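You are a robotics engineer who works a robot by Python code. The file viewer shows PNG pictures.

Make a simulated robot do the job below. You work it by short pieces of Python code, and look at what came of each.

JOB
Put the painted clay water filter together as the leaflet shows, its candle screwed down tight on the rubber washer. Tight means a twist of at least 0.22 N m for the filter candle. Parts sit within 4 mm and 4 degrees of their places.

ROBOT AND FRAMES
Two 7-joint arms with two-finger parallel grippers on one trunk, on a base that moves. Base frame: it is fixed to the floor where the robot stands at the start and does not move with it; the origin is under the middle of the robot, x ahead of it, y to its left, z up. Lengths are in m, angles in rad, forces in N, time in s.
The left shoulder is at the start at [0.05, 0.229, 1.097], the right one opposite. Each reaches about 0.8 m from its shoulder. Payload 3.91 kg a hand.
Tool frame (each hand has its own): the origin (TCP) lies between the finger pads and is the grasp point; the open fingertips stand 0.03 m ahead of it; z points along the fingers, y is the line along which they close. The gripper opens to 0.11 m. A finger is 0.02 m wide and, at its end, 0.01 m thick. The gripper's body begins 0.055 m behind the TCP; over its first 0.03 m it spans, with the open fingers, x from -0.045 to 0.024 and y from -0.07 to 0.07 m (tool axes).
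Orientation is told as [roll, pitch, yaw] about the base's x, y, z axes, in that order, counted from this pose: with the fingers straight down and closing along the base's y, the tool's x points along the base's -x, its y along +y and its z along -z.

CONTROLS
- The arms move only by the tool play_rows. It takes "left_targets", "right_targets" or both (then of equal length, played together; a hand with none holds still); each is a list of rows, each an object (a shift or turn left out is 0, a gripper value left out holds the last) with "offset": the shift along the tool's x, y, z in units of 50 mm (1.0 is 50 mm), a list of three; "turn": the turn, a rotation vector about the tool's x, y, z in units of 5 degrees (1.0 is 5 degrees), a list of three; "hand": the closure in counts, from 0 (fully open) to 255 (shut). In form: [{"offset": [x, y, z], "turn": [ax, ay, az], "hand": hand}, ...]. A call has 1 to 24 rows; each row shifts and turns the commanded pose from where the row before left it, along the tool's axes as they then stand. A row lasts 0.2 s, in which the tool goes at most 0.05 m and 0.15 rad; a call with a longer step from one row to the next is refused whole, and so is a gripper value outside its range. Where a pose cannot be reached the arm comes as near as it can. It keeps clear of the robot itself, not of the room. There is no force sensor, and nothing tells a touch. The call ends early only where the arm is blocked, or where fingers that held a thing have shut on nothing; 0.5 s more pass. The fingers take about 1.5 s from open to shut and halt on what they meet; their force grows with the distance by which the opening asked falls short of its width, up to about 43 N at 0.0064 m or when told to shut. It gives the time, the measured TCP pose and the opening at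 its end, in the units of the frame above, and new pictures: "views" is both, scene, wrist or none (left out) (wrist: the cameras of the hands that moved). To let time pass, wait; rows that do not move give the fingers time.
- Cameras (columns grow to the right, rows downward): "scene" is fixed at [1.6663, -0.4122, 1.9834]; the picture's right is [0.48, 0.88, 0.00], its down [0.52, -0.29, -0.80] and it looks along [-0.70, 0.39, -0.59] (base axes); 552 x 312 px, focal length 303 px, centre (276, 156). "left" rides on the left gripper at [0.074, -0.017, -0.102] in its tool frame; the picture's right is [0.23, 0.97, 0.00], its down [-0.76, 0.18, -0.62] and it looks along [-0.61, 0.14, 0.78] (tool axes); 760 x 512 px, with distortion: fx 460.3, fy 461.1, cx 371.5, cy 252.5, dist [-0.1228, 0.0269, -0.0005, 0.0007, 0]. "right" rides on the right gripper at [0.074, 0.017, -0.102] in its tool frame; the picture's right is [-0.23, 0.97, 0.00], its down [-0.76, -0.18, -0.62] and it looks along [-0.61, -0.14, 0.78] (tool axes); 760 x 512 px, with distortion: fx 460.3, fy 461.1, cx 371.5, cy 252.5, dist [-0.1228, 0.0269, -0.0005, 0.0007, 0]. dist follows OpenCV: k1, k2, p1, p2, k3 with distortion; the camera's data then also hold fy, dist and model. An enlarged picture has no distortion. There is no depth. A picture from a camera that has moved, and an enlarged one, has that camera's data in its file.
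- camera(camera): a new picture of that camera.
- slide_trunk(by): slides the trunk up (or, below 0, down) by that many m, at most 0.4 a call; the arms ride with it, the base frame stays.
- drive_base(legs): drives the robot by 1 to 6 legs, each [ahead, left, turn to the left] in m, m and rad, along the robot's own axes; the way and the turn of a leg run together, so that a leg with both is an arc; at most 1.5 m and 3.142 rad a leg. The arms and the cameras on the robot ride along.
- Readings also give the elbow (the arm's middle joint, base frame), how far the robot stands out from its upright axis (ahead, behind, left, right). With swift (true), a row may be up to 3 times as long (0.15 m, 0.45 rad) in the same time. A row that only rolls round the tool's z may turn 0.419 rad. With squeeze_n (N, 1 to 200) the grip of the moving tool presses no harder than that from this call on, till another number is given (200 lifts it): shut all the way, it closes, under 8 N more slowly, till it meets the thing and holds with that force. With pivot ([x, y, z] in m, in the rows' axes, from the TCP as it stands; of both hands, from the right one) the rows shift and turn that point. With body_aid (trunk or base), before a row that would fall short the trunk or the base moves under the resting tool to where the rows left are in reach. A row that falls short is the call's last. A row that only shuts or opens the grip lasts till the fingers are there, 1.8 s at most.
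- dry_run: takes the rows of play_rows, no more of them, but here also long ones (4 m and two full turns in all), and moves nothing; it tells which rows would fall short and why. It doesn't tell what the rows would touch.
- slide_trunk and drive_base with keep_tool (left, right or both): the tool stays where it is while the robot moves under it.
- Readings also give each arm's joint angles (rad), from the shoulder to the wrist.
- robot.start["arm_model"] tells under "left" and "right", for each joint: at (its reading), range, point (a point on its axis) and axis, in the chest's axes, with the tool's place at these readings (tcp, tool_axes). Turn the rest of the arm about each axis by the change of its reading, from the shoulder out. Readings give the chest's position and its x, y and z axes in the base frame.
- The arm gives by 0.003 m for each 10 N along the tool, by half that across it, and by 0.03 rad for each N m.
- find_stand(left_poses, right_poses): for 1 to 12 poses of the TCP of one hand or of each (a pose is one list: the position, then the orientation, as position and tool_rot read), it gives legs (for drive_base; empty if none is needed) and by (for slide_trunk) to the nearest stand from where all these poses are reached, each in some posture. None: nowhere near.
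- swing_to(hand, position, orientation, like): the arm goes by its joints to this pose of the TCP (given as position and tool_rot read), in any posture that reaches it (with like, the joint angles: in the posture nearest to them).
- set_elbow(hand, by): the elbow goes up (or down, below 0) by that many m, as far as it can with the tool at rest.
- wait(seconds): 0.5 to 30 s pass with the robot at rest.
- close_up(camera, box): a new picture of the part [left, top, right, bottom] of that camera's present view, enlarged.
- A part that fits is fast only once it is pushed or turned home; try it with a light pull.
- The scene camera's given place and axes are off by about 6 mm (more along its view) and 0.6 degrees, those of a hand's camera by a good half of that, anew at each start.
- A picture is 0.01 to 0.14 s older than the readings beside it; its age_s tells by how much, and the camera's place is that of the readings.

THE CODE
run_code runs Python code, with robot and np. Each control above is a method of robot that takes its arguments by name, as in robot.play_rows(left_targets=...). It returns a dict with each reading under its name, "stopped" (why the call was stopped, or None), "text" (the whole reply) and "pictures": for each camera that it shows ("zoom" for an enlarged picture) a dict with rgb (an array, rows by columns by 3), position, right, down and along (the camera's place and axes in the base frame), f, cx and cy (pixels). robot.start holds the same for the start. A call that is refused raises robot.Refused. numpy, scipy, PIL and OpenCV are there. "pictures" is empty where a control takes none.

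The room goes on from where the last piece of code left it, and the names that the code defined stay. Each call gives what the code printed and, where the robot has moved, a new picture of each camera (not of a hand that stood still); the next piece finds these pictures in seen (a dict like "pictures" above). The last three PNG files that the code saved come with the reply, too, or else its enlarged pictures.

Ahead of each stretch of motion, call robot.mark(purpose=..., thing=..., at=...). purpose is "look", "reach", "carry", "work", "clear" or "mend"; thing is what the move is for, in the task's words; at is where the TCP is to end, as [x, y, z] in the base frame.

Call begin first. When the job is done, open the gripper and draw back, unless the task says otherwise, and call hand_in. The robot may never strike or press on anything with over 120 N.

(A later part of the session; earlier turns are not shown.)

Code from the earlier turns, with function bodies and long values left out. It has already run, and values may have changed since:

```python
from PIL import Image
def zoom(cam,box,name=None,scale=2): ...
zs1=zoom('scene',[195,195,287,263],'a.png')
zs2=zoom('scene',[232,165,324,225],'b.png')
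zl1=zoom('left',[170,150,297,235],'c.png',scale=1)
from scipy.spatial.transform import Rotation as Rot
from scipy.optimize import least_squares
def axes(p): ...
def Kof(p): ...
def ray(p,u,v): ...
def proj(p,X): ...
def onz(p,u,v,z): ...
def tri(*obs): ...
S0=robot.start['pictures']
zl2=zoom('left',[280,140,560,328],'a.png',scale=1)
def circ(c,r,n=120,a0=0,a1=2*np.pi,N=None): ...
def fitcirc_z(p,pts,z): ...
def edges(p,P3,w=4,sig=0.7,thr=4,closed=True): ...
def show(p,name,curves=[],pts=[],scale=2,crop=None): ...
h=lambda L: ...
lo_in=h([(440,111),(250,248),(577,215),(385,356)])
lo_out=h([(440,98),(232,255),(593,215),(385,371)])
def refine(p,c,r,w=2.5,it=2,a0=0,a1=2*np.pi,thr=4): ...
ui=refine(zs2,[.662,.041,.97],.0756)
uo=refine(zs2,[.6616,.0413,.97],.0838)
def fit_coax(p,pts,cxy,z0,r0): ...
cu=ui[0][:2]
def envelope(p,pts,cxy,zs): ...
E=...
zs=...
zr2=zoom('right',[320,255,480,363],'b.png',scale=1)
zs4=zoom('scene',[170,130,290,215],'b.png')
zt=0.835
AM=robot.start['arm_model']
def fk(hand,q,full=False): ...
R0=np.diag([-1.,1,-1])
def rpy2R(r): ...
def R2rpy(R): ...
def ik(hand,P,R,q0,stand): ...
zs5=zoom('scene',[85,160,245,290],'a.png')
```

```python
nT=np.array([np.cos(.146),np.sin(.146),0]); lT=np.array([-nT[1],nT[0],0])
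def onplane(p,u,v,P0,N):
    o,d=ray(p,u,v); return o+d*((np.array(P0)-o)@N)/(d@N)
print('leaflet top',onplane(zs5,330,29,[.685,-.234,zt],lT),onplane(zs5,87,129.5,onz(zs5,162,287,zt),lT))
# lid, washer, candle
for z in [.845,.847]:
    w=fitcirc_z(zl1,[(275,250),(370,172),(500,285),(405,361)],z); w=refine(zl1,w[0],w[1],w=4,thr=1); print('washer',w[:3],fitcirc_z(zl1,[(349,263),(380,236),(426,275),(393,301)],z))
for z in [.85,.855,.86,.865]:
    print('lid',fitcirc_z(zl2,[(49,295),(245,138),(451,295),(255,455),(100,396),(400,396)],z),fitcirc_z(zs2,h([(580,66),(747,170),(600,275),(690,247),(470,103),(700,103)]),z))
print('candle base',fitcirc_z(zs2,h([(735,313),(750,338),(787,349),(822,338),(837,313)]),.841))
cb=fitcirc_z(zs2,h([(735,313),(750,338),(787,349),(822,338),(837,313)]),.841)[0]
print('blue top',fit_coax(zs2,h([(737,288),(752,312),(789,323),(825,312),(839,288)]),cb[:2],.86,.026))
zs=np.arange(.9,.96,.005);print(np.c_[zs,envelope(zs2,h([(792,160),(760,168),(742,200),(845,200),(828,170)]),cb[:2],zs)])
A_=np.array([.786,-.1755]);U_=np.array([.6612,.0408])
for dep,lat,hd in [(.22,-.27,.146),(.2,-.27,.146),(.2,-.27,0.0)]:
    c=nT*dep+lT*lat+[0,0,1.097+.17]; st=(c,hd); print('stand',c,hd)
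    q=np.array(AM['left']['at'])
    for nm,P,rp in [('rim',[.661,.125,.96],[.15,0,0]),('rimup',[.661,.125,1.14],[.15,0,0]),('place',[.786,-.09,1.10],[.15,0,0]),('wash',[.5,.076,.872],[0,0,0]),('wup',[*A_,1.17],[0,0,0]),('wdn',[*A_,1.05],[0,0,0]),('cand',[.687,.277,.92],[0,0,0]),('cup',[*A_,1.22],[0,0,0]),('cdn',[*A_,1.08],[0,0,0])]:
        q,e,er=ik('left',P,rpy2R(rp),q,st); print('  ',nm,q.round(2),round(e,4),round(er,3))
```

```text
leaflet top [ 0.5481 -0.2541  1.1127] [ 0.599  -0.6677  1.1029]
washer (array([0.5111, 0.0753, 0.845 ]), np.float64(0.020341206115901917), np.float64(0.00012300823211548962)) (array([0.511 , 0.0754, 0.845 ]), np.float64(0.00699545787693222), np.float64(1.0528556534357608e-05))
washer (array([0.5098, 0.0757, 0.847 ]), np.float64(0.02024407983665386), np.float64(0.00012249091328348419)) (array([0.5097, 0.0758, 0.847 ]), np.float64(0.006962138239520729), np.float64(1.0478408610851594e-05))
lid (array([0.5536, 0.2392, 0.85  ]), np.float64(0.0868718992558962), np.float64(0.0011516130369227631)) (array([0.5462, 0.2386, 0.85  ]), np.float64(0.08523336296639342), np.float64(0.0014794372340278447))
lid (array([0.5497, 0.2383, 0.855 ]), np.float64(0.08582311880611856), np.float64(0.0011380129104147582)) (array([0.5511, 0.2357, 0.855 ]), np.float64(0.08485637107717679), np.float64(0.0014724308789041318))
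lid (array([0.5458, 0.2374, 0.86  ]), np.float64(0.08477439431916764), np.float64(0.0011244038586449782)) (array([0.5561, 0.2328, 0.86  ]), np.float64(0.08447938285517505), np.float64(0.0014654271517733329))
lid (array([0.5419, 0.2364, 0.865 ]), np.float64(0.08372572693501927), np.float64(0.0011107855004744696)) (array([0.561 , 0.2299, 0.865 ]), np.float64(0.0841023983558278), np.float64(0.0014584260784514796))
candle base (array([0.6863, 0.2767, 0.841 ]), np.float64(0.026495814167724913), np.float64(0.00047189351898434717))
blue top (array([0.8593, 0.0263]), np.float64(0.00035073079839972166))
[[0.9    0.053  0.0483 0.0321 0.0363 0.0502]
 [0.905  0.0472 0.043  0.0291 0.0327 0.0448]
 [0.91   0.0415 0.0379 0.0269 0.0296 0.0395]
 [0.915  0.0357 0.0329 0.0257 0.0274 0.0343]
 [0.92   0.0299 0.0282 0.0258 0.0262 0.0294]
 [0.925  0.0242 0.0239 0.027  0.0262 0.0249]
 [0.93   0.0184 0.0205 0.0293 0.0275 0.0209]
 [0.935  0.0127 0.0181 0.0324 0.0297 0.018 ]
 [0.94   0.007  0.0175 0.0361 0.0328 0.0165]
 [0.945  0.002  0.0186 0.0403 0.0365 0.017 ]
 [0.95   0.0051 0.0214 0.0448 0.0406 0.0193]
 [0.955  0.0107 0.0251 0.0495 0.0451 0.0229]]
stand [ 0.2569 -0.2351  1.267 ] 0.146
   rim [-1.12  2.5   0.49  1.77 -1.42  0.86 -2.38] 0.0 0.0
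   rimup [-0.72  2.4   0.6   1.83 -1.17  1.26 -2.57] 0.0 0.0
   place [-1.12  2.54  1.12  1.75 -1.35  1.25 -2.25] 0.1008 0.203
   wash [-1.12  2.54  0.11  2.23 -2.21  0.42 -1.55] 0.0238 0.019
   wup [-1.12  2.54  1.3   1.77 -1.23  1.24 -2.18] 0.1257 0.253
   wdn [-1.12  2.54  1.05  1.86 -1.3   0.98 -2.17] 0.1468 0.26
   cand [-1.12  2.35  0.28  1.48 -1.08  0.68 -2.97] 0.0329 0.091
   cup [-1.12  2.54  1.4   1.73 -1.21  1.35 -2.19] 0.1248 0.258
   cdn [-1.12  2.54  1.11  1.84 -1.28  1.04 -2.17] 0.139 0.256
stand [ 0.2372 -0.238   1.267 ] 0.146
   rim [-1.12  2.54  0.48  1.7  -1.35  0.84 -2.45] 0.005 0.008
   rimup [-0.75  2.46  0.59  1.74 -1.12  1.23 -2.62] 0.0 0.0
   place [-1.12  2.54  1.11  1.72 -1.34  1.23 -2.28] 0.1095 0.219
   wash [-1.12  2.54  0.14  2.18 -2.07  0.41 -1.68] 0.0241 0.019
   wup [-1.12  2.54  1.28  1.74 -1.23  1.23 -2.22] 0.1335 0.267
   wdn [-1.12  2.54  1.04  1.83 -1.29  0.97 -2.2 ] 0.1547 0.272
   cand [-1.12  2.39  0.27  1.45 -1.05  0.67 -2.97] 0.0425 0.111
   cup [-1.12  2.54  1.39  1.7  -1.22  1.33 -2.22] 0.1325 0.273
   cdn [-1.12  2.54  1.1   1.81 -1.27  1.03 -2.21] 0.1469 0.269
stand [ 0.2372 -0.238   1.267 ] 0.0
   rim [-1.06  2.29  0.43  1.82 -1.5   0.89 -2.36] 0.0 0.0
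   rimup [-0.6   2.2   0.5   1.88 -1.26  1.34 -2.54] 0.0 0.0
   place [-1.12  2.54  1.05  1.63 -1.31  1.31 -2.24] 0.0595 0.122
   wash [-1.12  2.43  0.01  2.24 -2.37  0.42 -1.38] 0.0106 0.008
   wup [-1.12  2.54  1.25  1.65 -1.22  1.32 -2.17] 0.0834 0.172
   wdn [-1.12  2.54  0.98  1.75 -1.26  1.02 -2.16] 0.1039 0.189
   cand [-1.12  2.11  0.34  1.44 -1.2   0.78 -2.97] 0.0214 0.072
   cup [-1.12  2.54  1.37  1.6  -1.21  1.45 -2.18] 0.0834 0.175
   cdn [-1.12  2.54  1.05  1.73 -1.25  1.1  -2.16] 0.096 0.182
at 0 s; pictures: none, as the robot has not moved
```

```python
for nm,(u,v),ys in [('waist front',(430,140),[0]),('pelvis',(410,235),[0]),('leftleg',(575,290),[.1,.13,.16]),('leftleg right edge',(635,360),[.17,.2,.23]),('rightleg',(310,385),[-.1,-.13,-.16])]:
    print(nm,[onplane(zs4,u/2,v/2,[0,y,0],np.array([0,1,0])) for y in ys])
def rows_between(P,R,poses,hand=None):
    rows=[]
    for it in poses:
        Pn,Rn=np.array(it[0],float),it[1]
        row={'offset':(R.T@(Pn-P)/.05).tolist(),'turn':(Rot.from_matrix(R.T@Rn).as_rotvec()/np.radians(5)).tolist()}
        if len(it)>2 and it[2] is not None: row['hand']=it[2]
        rows.append(row);P,R=Pn,Rn
    return rows
st0=robot.start
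plan=[('rimup',[.661,-.04,1.05],[-.15,0,0]),('rim',[.661,-.04,.96],[-.15,0,0]),('rimup',[.661,-.04,1.14],[-.15,0,0]),('over',[.786,-.26,1.14],[-.15,0,0]),('place',[.786,-.26,1.10],[-.15,0,0]),('wash',[.51,.076,.872],[0,0,0]),('wup',[*A_,1.17],[0,0,0]),('wdn',[*A_,1.05],[0,0,0]),('cand',[.687,.277,.92],[0,0,0]),('cup',[*A_,1.22],[0,0,0]),('cdn',[*A_,1.08],[0,0,0]),('lid',[.55,.237,.9],[0,0,0])]
for dep,lat,hd,up in [(.21,.12,.146,.15),(.21,.08,.25,.15)]:
    c=nT*dep+lT*lat+[0,0,1.097+up]; st=(c,hd); print('stand',c,hd)
    q=np.array(AM['right']['at'])
    for nm,P,rp in plan:
        q,e,er=ik('right',P,rpy2R(rp),q,st); print('  ',nm,q.round(2),round(e,4),round(er,3))
    Rc=Rot.from_euler('z',hd).as_matrix()
    poses=[(Rc.T@(np.array(P)-c)+st0['chest position'],Rc.T@rpy2R(rp)) for nm,P,rp in plan]
    r=robot.dry_run(right_targets=rows_between(np.array(st0['right_position']),rpy2R(st0['right_tool_rot']),poses)); print(r['text'])
```

```text
waist front [array([0.0815, 0.    , 0.8656])]
pelvis [array([-0.0459,  0.    ,  0.6749])]
leftleg [array([0.1315, 0.1   , 0.6936]), array([0.0416, 0.13  , 0.618 ]), array([-0.0483,  0.16  ,  0.5425])]
leftleg right edge [array([0.0828, 0.17  , 0.5427]), array([0.0013, 0.2   , 0.4685]), array([-0.0803,  0.23  ,  0.3943])]
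rightleg [array([-0.1697, -0.1   ,  0.4291]), array([ 0.0067, -0.13  ,  0.5785]), array([ 0.1832, -0.16  ,  0.7278])]
stand [0.1903 0.1493 1.247 ] 0.146
   rimup [ 1.7   0.91 -1.77  1.88 -1.59  1.59 -2.03] 0.0 0.0
   rim [ 1.54  0.87 -1.85  1.83 -1.74  1.42 -2.01] 0.0 0.0
   rimup [ 1.85  0.9  -1.67  1.84 -1.44  1.77 -2.06] 0.0 0.0
   over [ 1.84  0.97 -1.76  1.08 -1.6   1.71 -2.91] 0.0 0.0
   place [ 1.77  0.99 -1.77  1.11 -1.6   1.63 -2.89] 0.0 0.0
   wash [ 1.12  0.68 -1.76  2.12 -2.13  1.37 -1.47] 0.0 0.0
   wup [ 1.68  0.89 -1.36  1.14 -1.63  1.87 -2.75] 0.0 0.0
   wdn [ 1.46  0.94 -1.41  1.21 -1.66  1.61 -2.73] 0.0 0.0
   cand [ 1.26 -0.05 -1.53  0.98 -1.86  1.44 -1.95] 0.0 0.0
   cup [ 1.76  0.83 -1.31  1.05 -1.66  1.98 -2.79] 0.0 0.0
   cdn [ 1.49  0.94 -1.36  1.21 -1.67  1.69 -2.73] 0.0 0.0
   lid [ 1.05  0.17 -1.51  1.66 -2.08  1.58 -1.53] 0.0 0.0
every row is in reach
stand [0.1961 0.1097 1.247 ] 0.25
   rimup [ 1.7   0.96 -1.76  1.97 -1.58  1.61 -1.89] 0.0 0.0
   rim [ 1.54  0.93 -1.85  1.92 -1.75  1.43 -1.87] 0.0 0.0
   rimup [ 1.86  0.95 -1.66  1.93 -1.42  1.79 -1.92] 0.0 0.0
   over [ 1.87  1.15 -1.74  1.31 -1.62  1.76 -2.76] 0.0 0.0
   place [ 1.8   1.16 -1.77  1.33 -1.62  1.67 -2.74] 0.0 0.0
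   wash [ 1.09  0.66 -1.75  2.13 -2.15  1.39 -1.33] 0.0 0.0
   wup [ 1.65  1.04 -1.31  1.34 -1.61  1.89 -2.59] 0.0 0.0
   wdn [ 1.43  1.09 -1.38  1.41 -1.65  1.62 -2.58] 0.0 0.0
   cand [ 1.26 -0.02 -1.52  0.99 -1.87  1.45 -1.87] 0.0 0.0
   cup [ 1.79  0.99 -1.37  1.26 -1.57  1.98 -2.62] 0.0 0.0
   cdn [ 1.53  1.09 -1.44  1.41 -1.6   1.66 -2.58] 0.0 0.0
   lid [ 1.12  0.17 -1.57  1.63 -2.02  1.52 -1.41] 0.0 0.0
every row is in reach
at 0 s; pictures: scene
```

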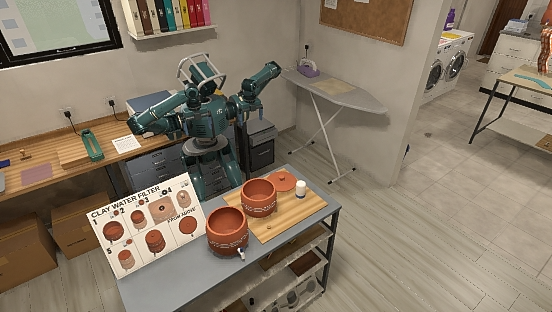

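```python
LOG=[]
def rd(r,tag=''):
    global last
    last=r; LOG.append((tag,r))
    print(tag,'t',r['time'],'stopped',r['stopped'],'P',r['right_position'],'rot',r['right_tool_rot'],'w',r['right_grip_width'],'q',r['right_joint angles'],'chest',r['chest position'])
    return r
robot.mark(purpose='reach',thing='upper pot',at=[0.545,0.072,1.377])
r=rd(robot.slide_trunk(by=0.17),'trunk'); print(r['text'])
V1={k:robot.camera(camera=k)['pictures'][k] for k in ['left','right']}
th=.25; V=np.array([[np.sin(th)/th,-(1-np.cos(th))/th],[(1-np.cos(th))/th,np.sin(th)/th]])
al=np.linalg.solve(V,[.194,.11])
r=rd(robot.drive_base(legs=[[float(al[0]),float(al[1]),th]]),'drive'); print(r['text'])
```

```text
trunk t 2.6 stopped None P [0.3297, -0.1238, 1.3772] rot [0.0, 0.002, -0.001] w 0.11 q [2.187, 0.579, -1.311, 1.744, -0.895, 2.009, -1.749] chest [0.0003, -0.0003, 1.2667]
time: 2.6
left_position: [0.3032, 0.1798, 1.333]
left_tool_rot: [0.0, 0.0, 0.0]
left_grip_width: 0.11
left_joint angles: [-0.25, 2.431, 0.918, 2.004, -0.618, 1.583, -2.18]
left_elbow: [0.1226, 0.417, 1.5024]
right_position: [0.3297, -0.1238, 1.3772]
right_tool_rot: [0.0, 0.002, -0.001]
right_grip_width: 0.11
right_joint angles: [2.187, 0.579, -1.311, 1.744, -0.895, 2.009, -1.749]
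right_elbow: [0.2644, -0.3828, 1.4277]
trunk travel left (down, up): [-0.487, 0.016]
robot x, y, heading: [0.0034, -0.0024, -0.006]
stands out: [0.375, 0.295, 0.49, 0.448]
chest position: [0.0003, -0.0003, 1.2667]
chest axes: [[1.0, 0.0, -0.0001], [0.0, 1.0, 0.0], [0.0001, 0.0, 1.0]]
drive t 8.6 stopped stopped in leg 1: the robot was blocked (the scanner: something stands in the base's way); the commanded pose is now the measured one P [0.4871, 0.0118, 1.3768] rot [0.0, -0.001, 0.178] w 0.11 q [2.189, 0.579, -1.311, 1.742, -0.895, 2.009, -1.749] chest [0.1418, 0.0739, 1.2675]
time: 8.6
left_position: [0.4061, 0.304, 1.3341]
left_tool_rot: [-0.001, 0.0, 0.178]
left_grip_width: 0.11
left_joint angles: [-0.248, 2.431, 0.92, 2.002, -0.618, 1.585, -2.18]
left_elbow: [0.185, 0.5084, 1.5011]
right_position: [0.4871, 0.0118, 1.3768]
right_tool_rot: [0.0, -0.001, 0.178]
right_grip_width: 0.11
right_joint angles: [2.189, 0.579, -1.311, 1.742, -0.895, 2.009, -1.749]
right_elbow: [0.472, -0.2571, 1.4257]
trunk travel left (down, up): [-0.488, 0.015]
robot x, y, heading: [0.1401, 0.0735, 0.178]
stands out: [0.375, 0.295, 0.49, 0.448]
chest position: [0.1418, 0.0739, 1.2675]
chest axes: [[0.9843, 0.1766, 0.0], [-0.1766, 0.9843, 0.0], [0.0, 0.0, 1.0]]
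stopped in leg 1: the robot was blocked (the scanner: something stands in the base's way); the commanded pose is now the measured one
at 9 s; pictures: scene, right, left
```

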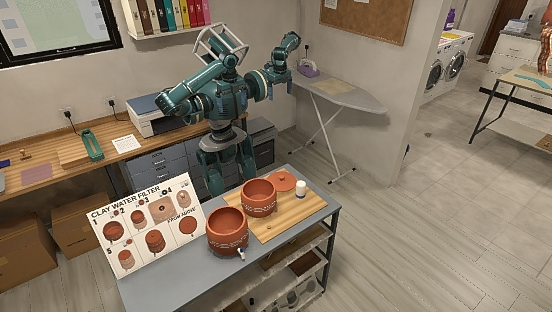

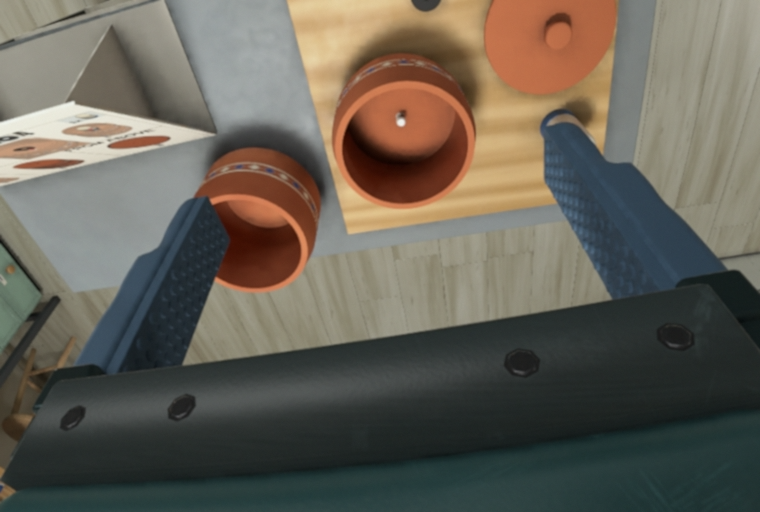

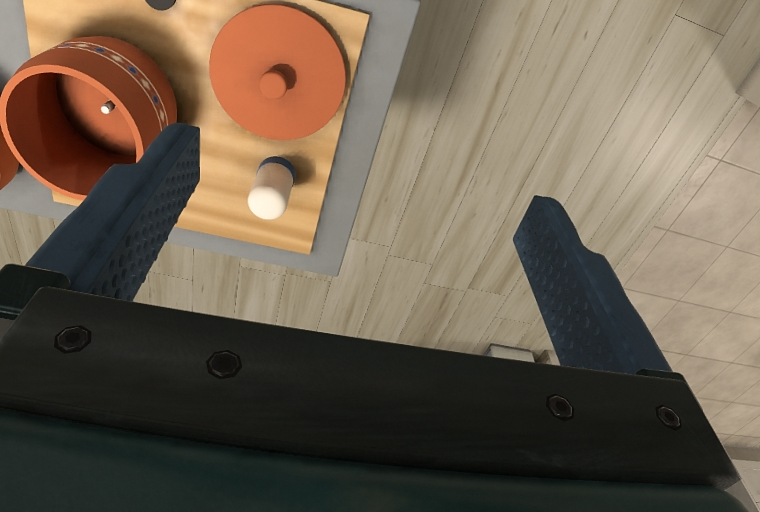

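```python
V2=dict(seen)
r2u=zoom('right',[280,45,530,213],'a.png',scale=1)
r2l=zoom('right',[140,140,375,298],None)
r2s=zoom('right',[338,78,465,163],None)
r2d=zoom('right',[460,0,660,135],None)
l2u=zoom('left',[0,30,260,205],None)
l2s=zoom('left',[45,65,172,150],None)
l2c=zoom('left',[208,145,335,230],None)
l2d=zoom('left',[170,0,385,145],None)
def sheet(ps,name,cols=2):
    ims=[Image.fromarray(p['rgb']) if isinstance(p,dict) else Image.open(p) for p in ps]; W=max(i.width for i in ims);H=max(i.height for i in ims)
    S=Image.new('RGB',(W*cols,H*((len(ims)+cols-1)//cols)))
    for k,i in enumerate(ims): S.paste(i,((k%cols)*W,(k//cols)*H))
    S.save(name)
sheet([r2u,r2l,r2s,r2d],'a.png'); sheet([l2u,l2s,l2c,l2d],'b.png')
```

```text
at 9 s; pictures: a.png, b.png
```

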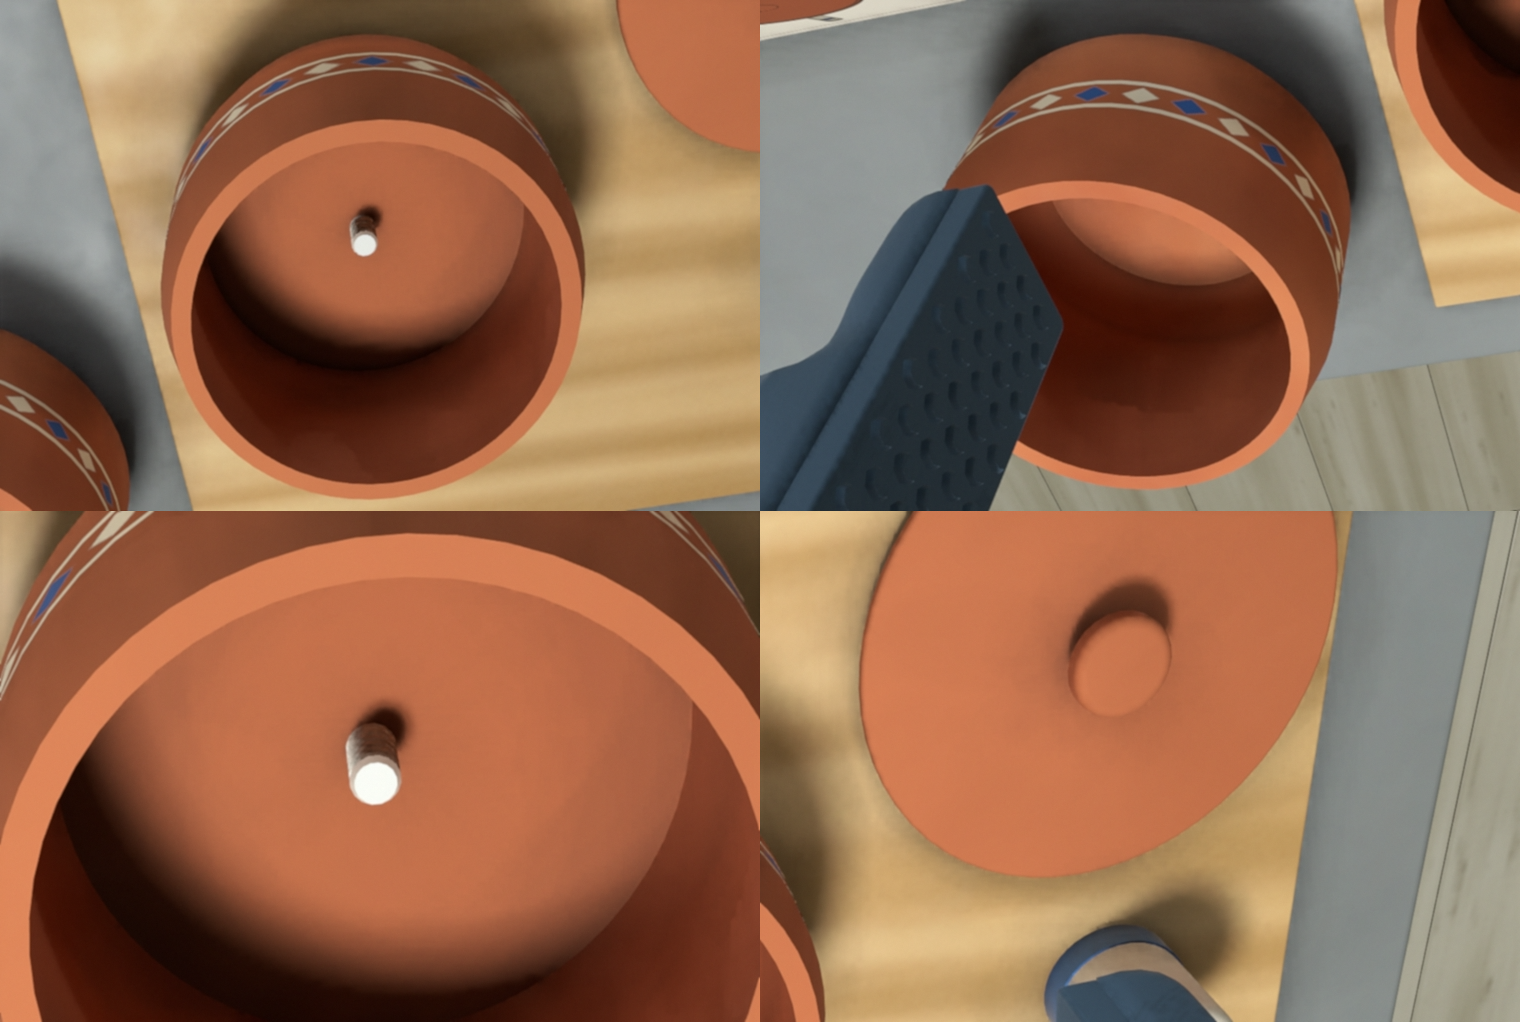

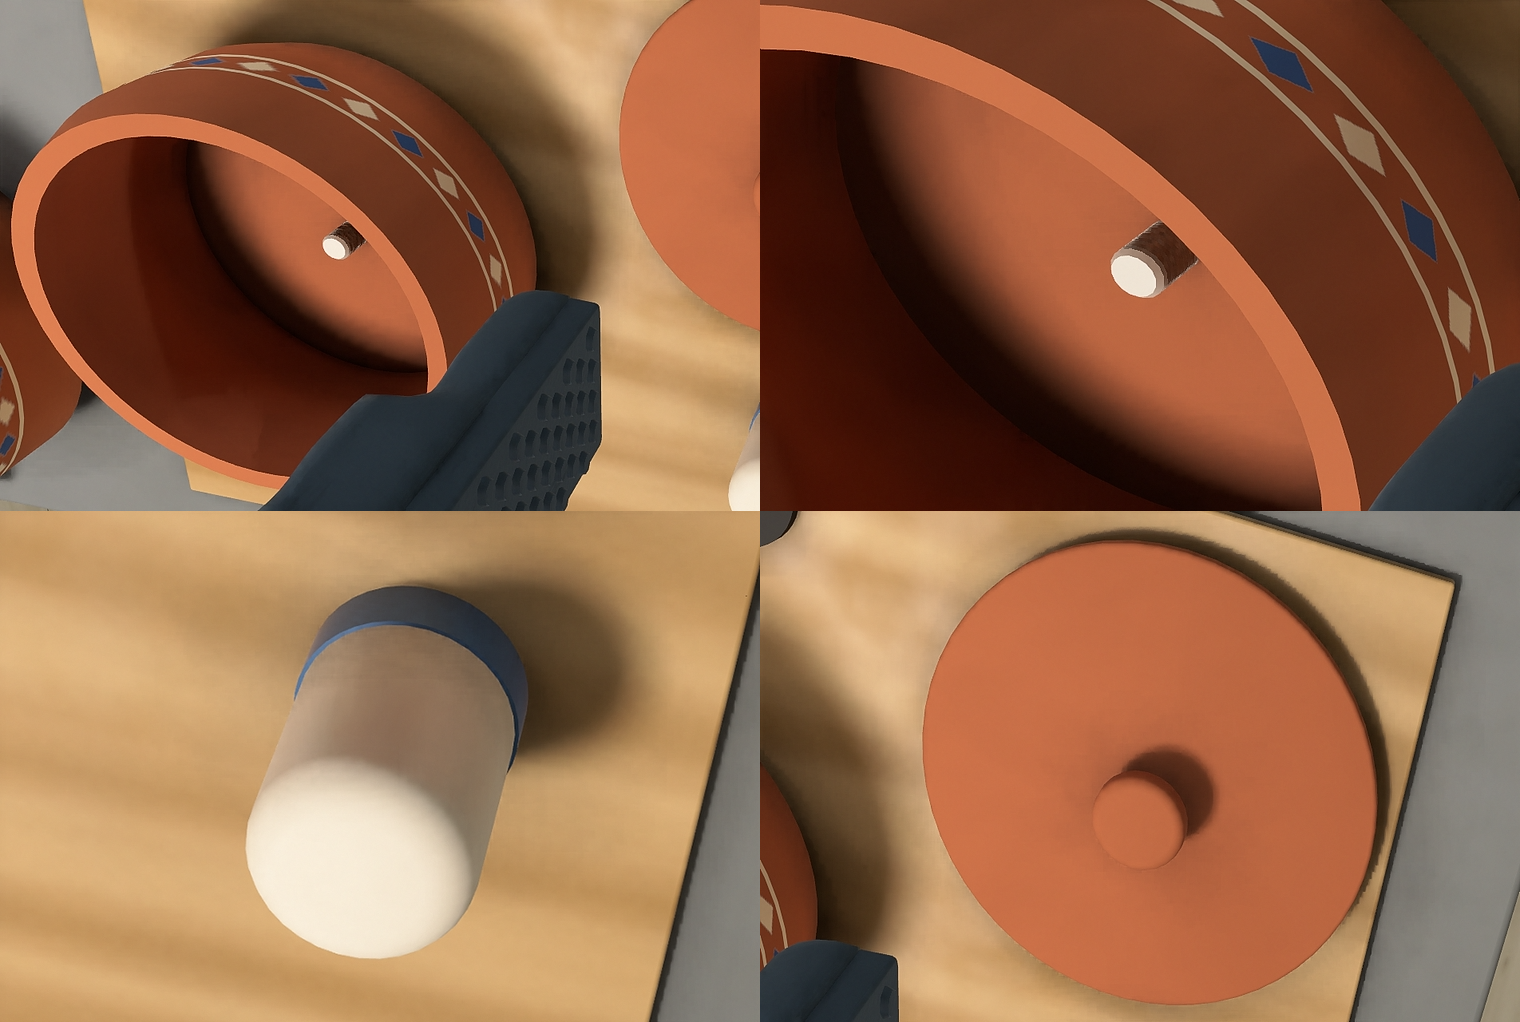

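```python
print('stud top',tri((r2s,375,783-511),(l2s,1133-760,276)))
for z in [.965,.97,.975]:
    print(z,refine(r2u,*fitcirc_z(r2u,[(192,310),(380,142),(562,300),(370,484)],z)[:2],w=4)[:3],refine(l2u,*fitcirc_z(l2u,[(34,240),(150,136),(428,370),(200,443)],z)[:2],w=4)[:3])
for z in [.985,.99]:
    print(z,refine(r2l,*fitcirc_z(r2l,[(330,199),(531,360),(380,476),(470,260)],z)[:2],w=4)[:3])
X=tri((r2s,375,783-511),(l2s,1133-760,276))[0]
print('floor',fit_coax(r2u,[(524,215),(500,300),(450,345),(360,370),(260,335)],X[:2],.865,.075))
print('stud dia',np.linalg.norm(onz(r2s,350,270,X[2])-onz(r2s,401,270,X[2])))
print('stud base',[ (z,np.linalg.norm(onz(r2s,370,723-511,z)[:2]-X[:2])) for z in [.855,.86,.865]])
plan=[('rimup',[.661,-.04,1.05],[-.15,0,0]),('rim',[.661,-.04,.96],[-.15,0,0]),('rimup',[.661,-.04,1.14],[-.15,0,0]),('over',[.786,-.26,1.14],[-.15,0,0]),('place',[.786,-.26,1.10],[-.15,0,0]),('wash',[.51,.076,.872],[0,0,0]),('wup',[*A_,1.17],[0,0,0]),('wdn',[*A_,1.05],[0,0,0]),('cand',[.687,.277,.92],[0,0,0]),('cup',[*A_,1.22],[0,0,0]),('cdn',[*A_,1.08],[0,0,0]),('lid',[.55,.237,.9],[0,0,0])]
for c,hd in [([.1418,.0739,1.2675],.178),([.125,.08,1.2675],.5),([.125,.08,1.2675],.6),([.11,.09,1.2675],.7)]:
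    st=(np.array(c),hd); print('stand',c,hd)
    q=np.array(AM['right']['at'])
    for nm,P,rp in plan:
        q,e,er=ik('right',P,rpy2R(rp),q,st); print('  ',nm,q.round(2),round(e,4),round(er,3))
```

```text
stud top (array([0.6651, 0.0415, 0.8813]), [0.00024168831815575523, 0.0002416883181558027])
0.965 (array([0.6662, 0.0418, 0.965 ]), np.float64(0.07693272685192235), np.float64(6.94820269020394e-05)) (array([0.6665, 0.0405, 0.965 ]), np.float64(0.07701319539188982), np.float64(0.0001296006264786419))
0.97 (array([0.6637, 0.0415, 0.97  ]), np.float64(0.07618420207717373), np.float64(6.880599912166117e-05)) (array([0.663, 0.043, 0.97 ]), np.float64(0.076199034680455), np.float64(0.00012885353334567403))
0.975 (array([0.6613, 0.0413, 0.975 ]), np.float64(0.07543567746470775), np.float64(6.812997138092925e-05)) (array([0.6595, 0.0455, 0.975 ]), np.float64(0.07537677389685549), np.float64(0.00012614789396439522))
0.985 (array([ 0.789 , -0.1782,  0.985 ]), np.float64(0.07665418855262378), np.float64(0.00037544184178904343))
0.99 (array([ 0.7852, -0.1763,  0.99  ]), np.float64(0.07588009629259185), np.float64(0.00037371556675473656))
floor (array([0.8593, 0.0774]), np.float64(0.001534701111604174))
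stud dia 0.01191857040581531
stud base [(0.855, np.float64(0.0038220282473170534)), (0.86, np.float64(0.00579419945161817)), (0.865, np.float64(0.007777594327975148))]
stand [0.1418, 0.0739, 1.2675] 0.178
   rimup [ 1.66  0.66 -1.79  1.62 -1.57  1.54 -2.01] 0.0 0.0
   rim [ 1.51  0.62 -1.86  1.55 -1.68  1.38 -2.01] 0.0 0.0
   rimup [ 1.81  0.66 -1.71  1.6  -1.45  1.7  -2.04] 0.0 0.0
   over [ 1.78  0.78 -1.78  0.92 -1.56  1.66 -2.85] 0.0 0.0
   place [ 1.71  0.79 -1.79  0.94 -1.56  1.58 -2.83] 0.0 0.0
   wash [ 1.16  0.45 -1.77  1.81 -2.04  1.31 -1.51] 0.0 0.0
   wup [ 1.68  0.69 -1.43  0.93 -1.63  1.79 -2.72] 0.0 0.0
   wdn [ 1.47  0.72 -1.46  0.99 -1.66  1.56 -2.7 ] 0.0 0.0
   cand [ 1.27 -0.37 -1.57  0.34 -1.77  1.3  -2.22] 0.0229 0.046
   cup [ 1.77  0.64 -1.42  0.84 -1.63  1.87 -2.76] 0.0 0.0
   cdn [ 1.52  0.72 -1.45  0.99 -1.65  1.62 -2.7 ] 0.0 0.0
   lid [ 1.15 -0.06 -1.59  1.2  -1.97  1.43 -1.67] 0.0 0.0
stand [0.125, 0.08, 1.2675] 0.5
   rimup [ 1.68  1.19 -1.8   1.88 -1.63  1.58 -1.96] 0.0 0.0
   rim [ 1.51  1.13 -1.88  1.8  -1.74  1.36 -1.93] 0.0 0.0
   rimup [ 1.84  1.19 -1.7   1.86 -1.5   1.79 -1.97] 0.0 0.0
   over [ 1.86  1.33 -1.75  1.19 -1.69  1.74 -2.81] 0.0 0.0
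   place [ 1.79  1.35 -1.78  1.2  -1.67  1.64 -2.79] 0.0 0.0
   wash [ 1.11  0.87 -1.76  2.04 -2.11  1.24 -1.35] 0.0 0.0
   wup [ 1.66  1.24 -1.37  1.23 -1.64  1.84 -2.66] 0.0 0.0
   wdn [ 1.42  1.28 -1.46  1.27 -1.6   1.53 -2.65] 0.0 0.0
   cand [ 1.28  0.17 -1.55  0.82 -1.76  1.35 -1.98] 0.0 0.0
   cup [ 1.75  1.19 -1.33  1.16 -1.68  1.97 -2.69] 0.0 0.0
   cdn [ 1.47  1.28 -1.43  1.28 -1.61  1.61 -2.64] 0.0 0.0
   lid [ 1.12  0.4  -1.52  1.54 -1.99  1.43 -1.48] 0.0 0.0
stand [0.125, 0.08, 1.2675] 0.6
   rimup [ 1.69  1.36 -1.8   1.96 -1.65  1.59 -1.95] 0.0 0.0
   rim [ 1.52  1.3  -1.9   1.89 -1.76  1.35 -1.91] 0.0 0.0
   rimup [ 1.84  1.36 -1.68  1.94 -1.52  1.83 -1.96] 0.0 0.0
   over [ 1.87  1.51 -1.69  1.26 -1.75  1.79 -2.82] 0.0 0.0
   place [ 1.8   1.52 -1.75  1.28 -1.72  1.68 -2.8 ] 0.0 0.0
   wash [ 1.08  1.   -1.77  2.11 -2.14  1.21 -1.29] 0.0 0.0
   wup [ 1.62  1.41 -1.32  1.31 -1.64  1.86 -2.65] 0.0 0.0
   wdn [ 1.4   1.45 -1.46  1.36 -1.58  1.5  -2.64] 0.0 0.0
   cand [ 1.27  0.36 -1.55  1.01 -1.77  1.35 -1.87] 0.0 0.0
   cup [ 1.84  1.36 -1.43  1.24 -1.65  1.98 -2.67] 0.0 0.0
   cdn [ 1.6   1.46 -1.59  1.36 -1.57  1.58 -2.64] 0.0 0.0
   lid [ 1.18  0.54 -1.63  1.65 -1.93  1.35 -1.38] 0.0 0.0
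stand [0.11, 0.09, 1.2675] 0.7
   rimup [ 1.7   1.55 -1.8   1.98 -1.67  1.61 -2.01] 0.0 0.0
   rim [ 1.54  1.48 -1.93  1.9  -1.77  1.34 -1.97] 0.0 0.0
   rimup [ 1.84  1.54 -1.65  1.96 -1.55  1.88 -2.03] 0.0 0.0
   over [ 1.84  1.63 -1.61  1.21 -1.82  1.82 -2.91] 0.0 0.0
   place [ 1.79  1.65 -1.69  1.22 -1.76  1.69 -2.88] 0.0 0.0
   wash [ 1.07  1.16 -1.8   2.16 -2.16  1.14 -1.3 ] 0.0 0.0
   wup [ 1.6   1.55 -1.29  1.28 -1.66  1.87 -2.73] 0.0 0.0
   wdn [ 1.4   1.59 -1.5   1.32 -1.54  1.48 -2.71] 0.0 0.0
   cand [ 1.27  0.56 -1.57  1.14 -1.74  1.32 -1.84] 0.0 0.0
   cup [ 2.28  1.48 -1.86  1.21 -1.67  1.98 -2.75] 0.0002 0.0
   cdn [ 2.1   1.6  -2.07  1.33 -1.59  1.59 -2.71] 0.0 0.0
   lid [ 1.42  0.67 -1.95  1.74 -1.79  1.13 -1.31] 0.0 0.0
at 9 s; pictures: none, as the robot has not moved
```

```python
def leg_to(x,y,hd):
    c=np.array(last['chest position'][:2]); ax=last['chest axes'][0]; h0=np.arctan2(ax[1],ax[0]); th=hd-h0
    d=Rot.from_euler('z',-h0).as_matrix()[:2,:2]@(np.array([x,y])-c)
    V=np.eye(2) if abs(th)<1e-4 else np.array([[np.sin(th)/th,-(1-np.cos(th))/th],[(1-np.cos(th))/th,np.sin(th)/th]])
    a=np.linalg.solve(V,d); return [float(a[0]),float(a[1]),float(th)]
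g0=zoom('scene',[150,75,242,140],'b.png')
robot.mark(purpose='reach',thing='upper pot',at=[0.46,0.165,1.377])
r=rd(robot.drive_base(legs=[leg_to(.115,.08,.58)]),'turn'); print(r['text'])
g1=zoom('scene',[185,55,277,120],'a.png')
```

```text
turn t 10.4 stopped None P [0.4578, 0.1584, 1.377] rot [0.0, 0.0, 0.583] w 0.11 q [2.189, 0.578, -1.311, 1.742, -0.895, 2.009, -1.749] chest [0.1155, 0.0797, 1.2672]
time: 10.4
left_position: [0.268, 0.3956, 1.3325]
left_tool_rot: [-0.002, -0.001, 0.582]
left_grip_width: 0.11
left_joint angles: [-0.248, 2.431, 0.92, 2.002, -0.618, 1.585, -2.18]
left_elbow: [-0.0131, 0.4975, 1.5036]
right_position: [0.4578, 0.1584, 1.377]
right_tool_rot: [0.0, 0.0, 0.583]
right_grip_width: 0.11
right_joint angles: [2.189, 0.578, -1.311, 1.742, -0.895, 2.009, -1.749]
right_elbow: [0.5475, -0.0917, 1.4279]
trunk travel left (down, up): [-0.488, 0.015]
robot x, y, heading: [0.1135, 0.0815, 0.58]
stands out: [0.375, 0.295, 0.49, 0.449]
chest position: [0.1155, 0.0797, 1.2672]
chest axes: [[0.8357, 0.5491, -0.0001], [-0.5491, 0.8357, 0.0003], [0.0002, -0.0002, 1.0]]
at 10 s; pictures: scene, right, left, b.png, a.png
```

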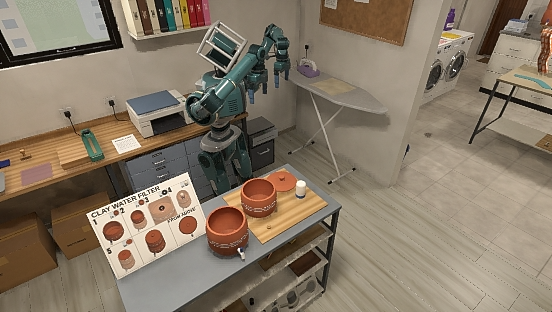

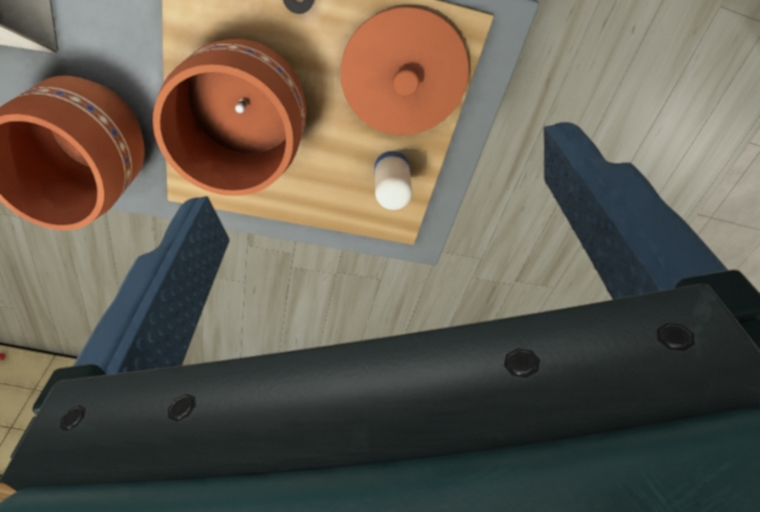

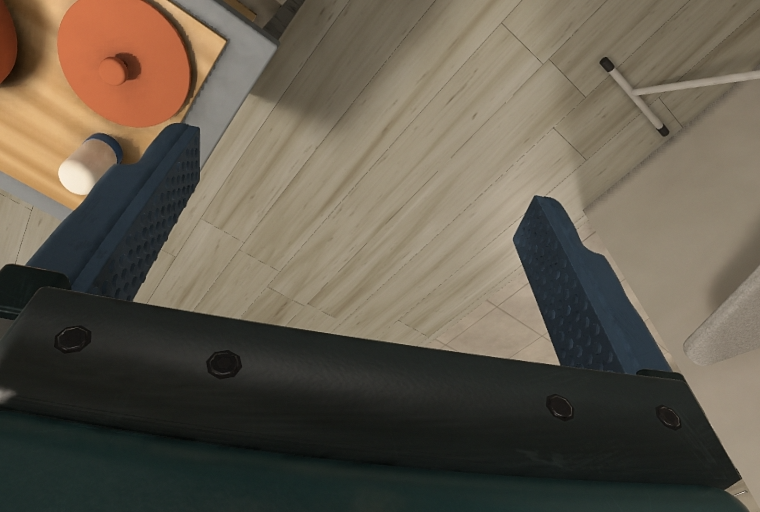

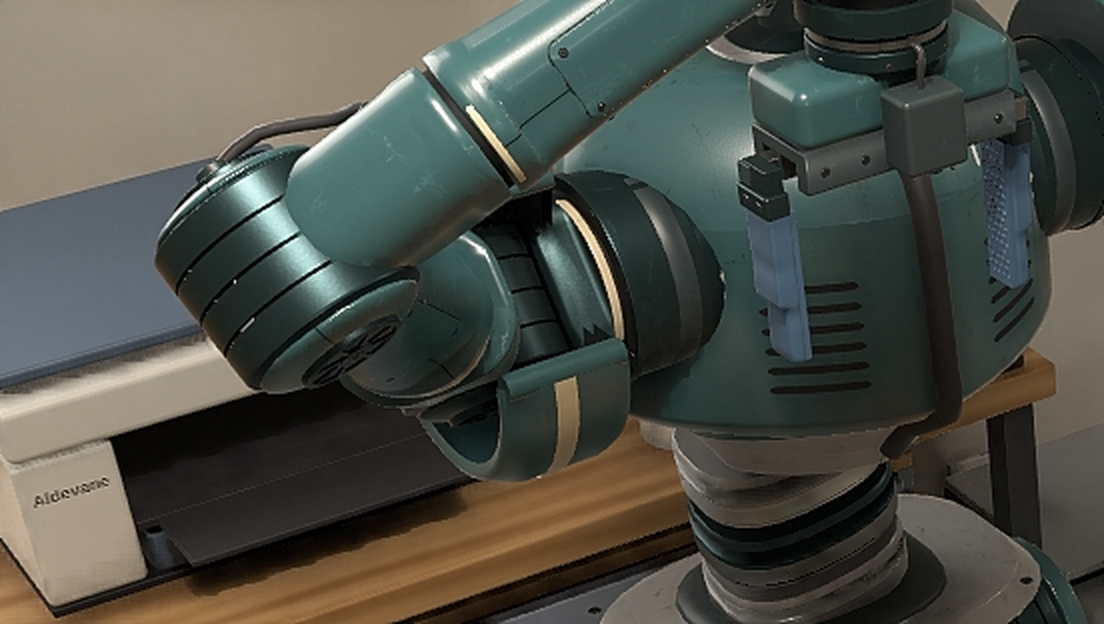

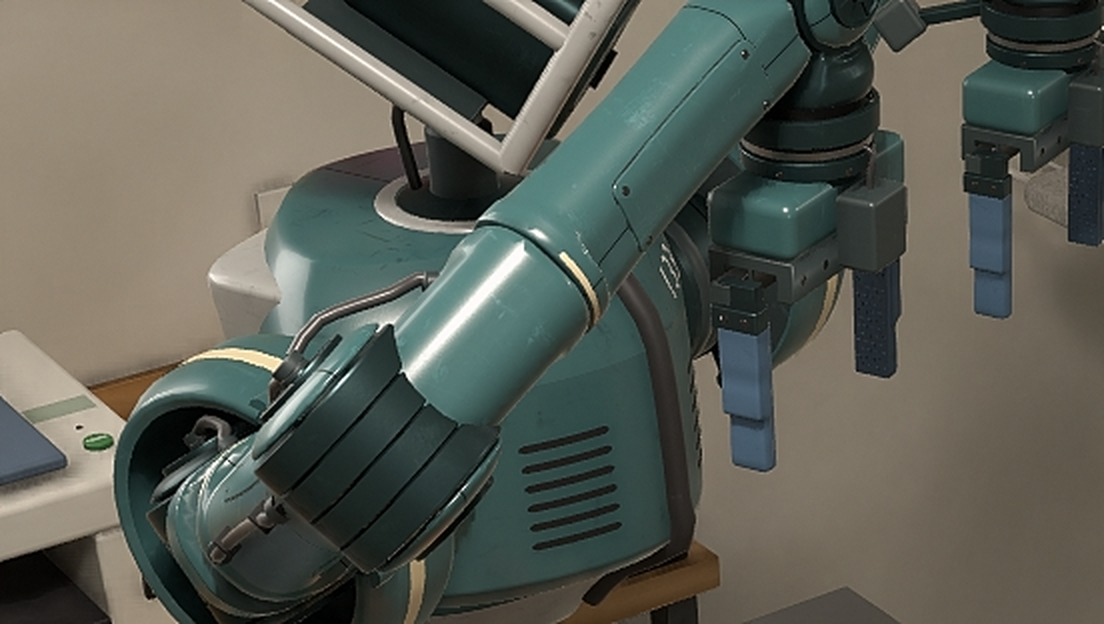

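```python
V3=dict(seen)
r3u=zoom('right',[105,30,355,198]); r3l=zoom('right',[0,70,240,232]); r3c=zoom('right',[330,138,457,223]); r3d=zoom('right',[300,0,510,141]); r3s=zoom('right',[178,62,305,147])
l3d=zoom('left',[30,0,240,141]); l3c=zoom('left',[30,120,157,205])
sU=zoom('scene',[213,168,305,220]); sL=zoom('scene',[181,200,273,252]); sD=zoom('scene',[245,160,337,212])
sheet([r3u,r3l,r3c,r3d],'a.png'); sheet([r3s,l3d,l3c,sD],'b.png')
```

```text
at 10 s; pictures: a.png, b.png
```

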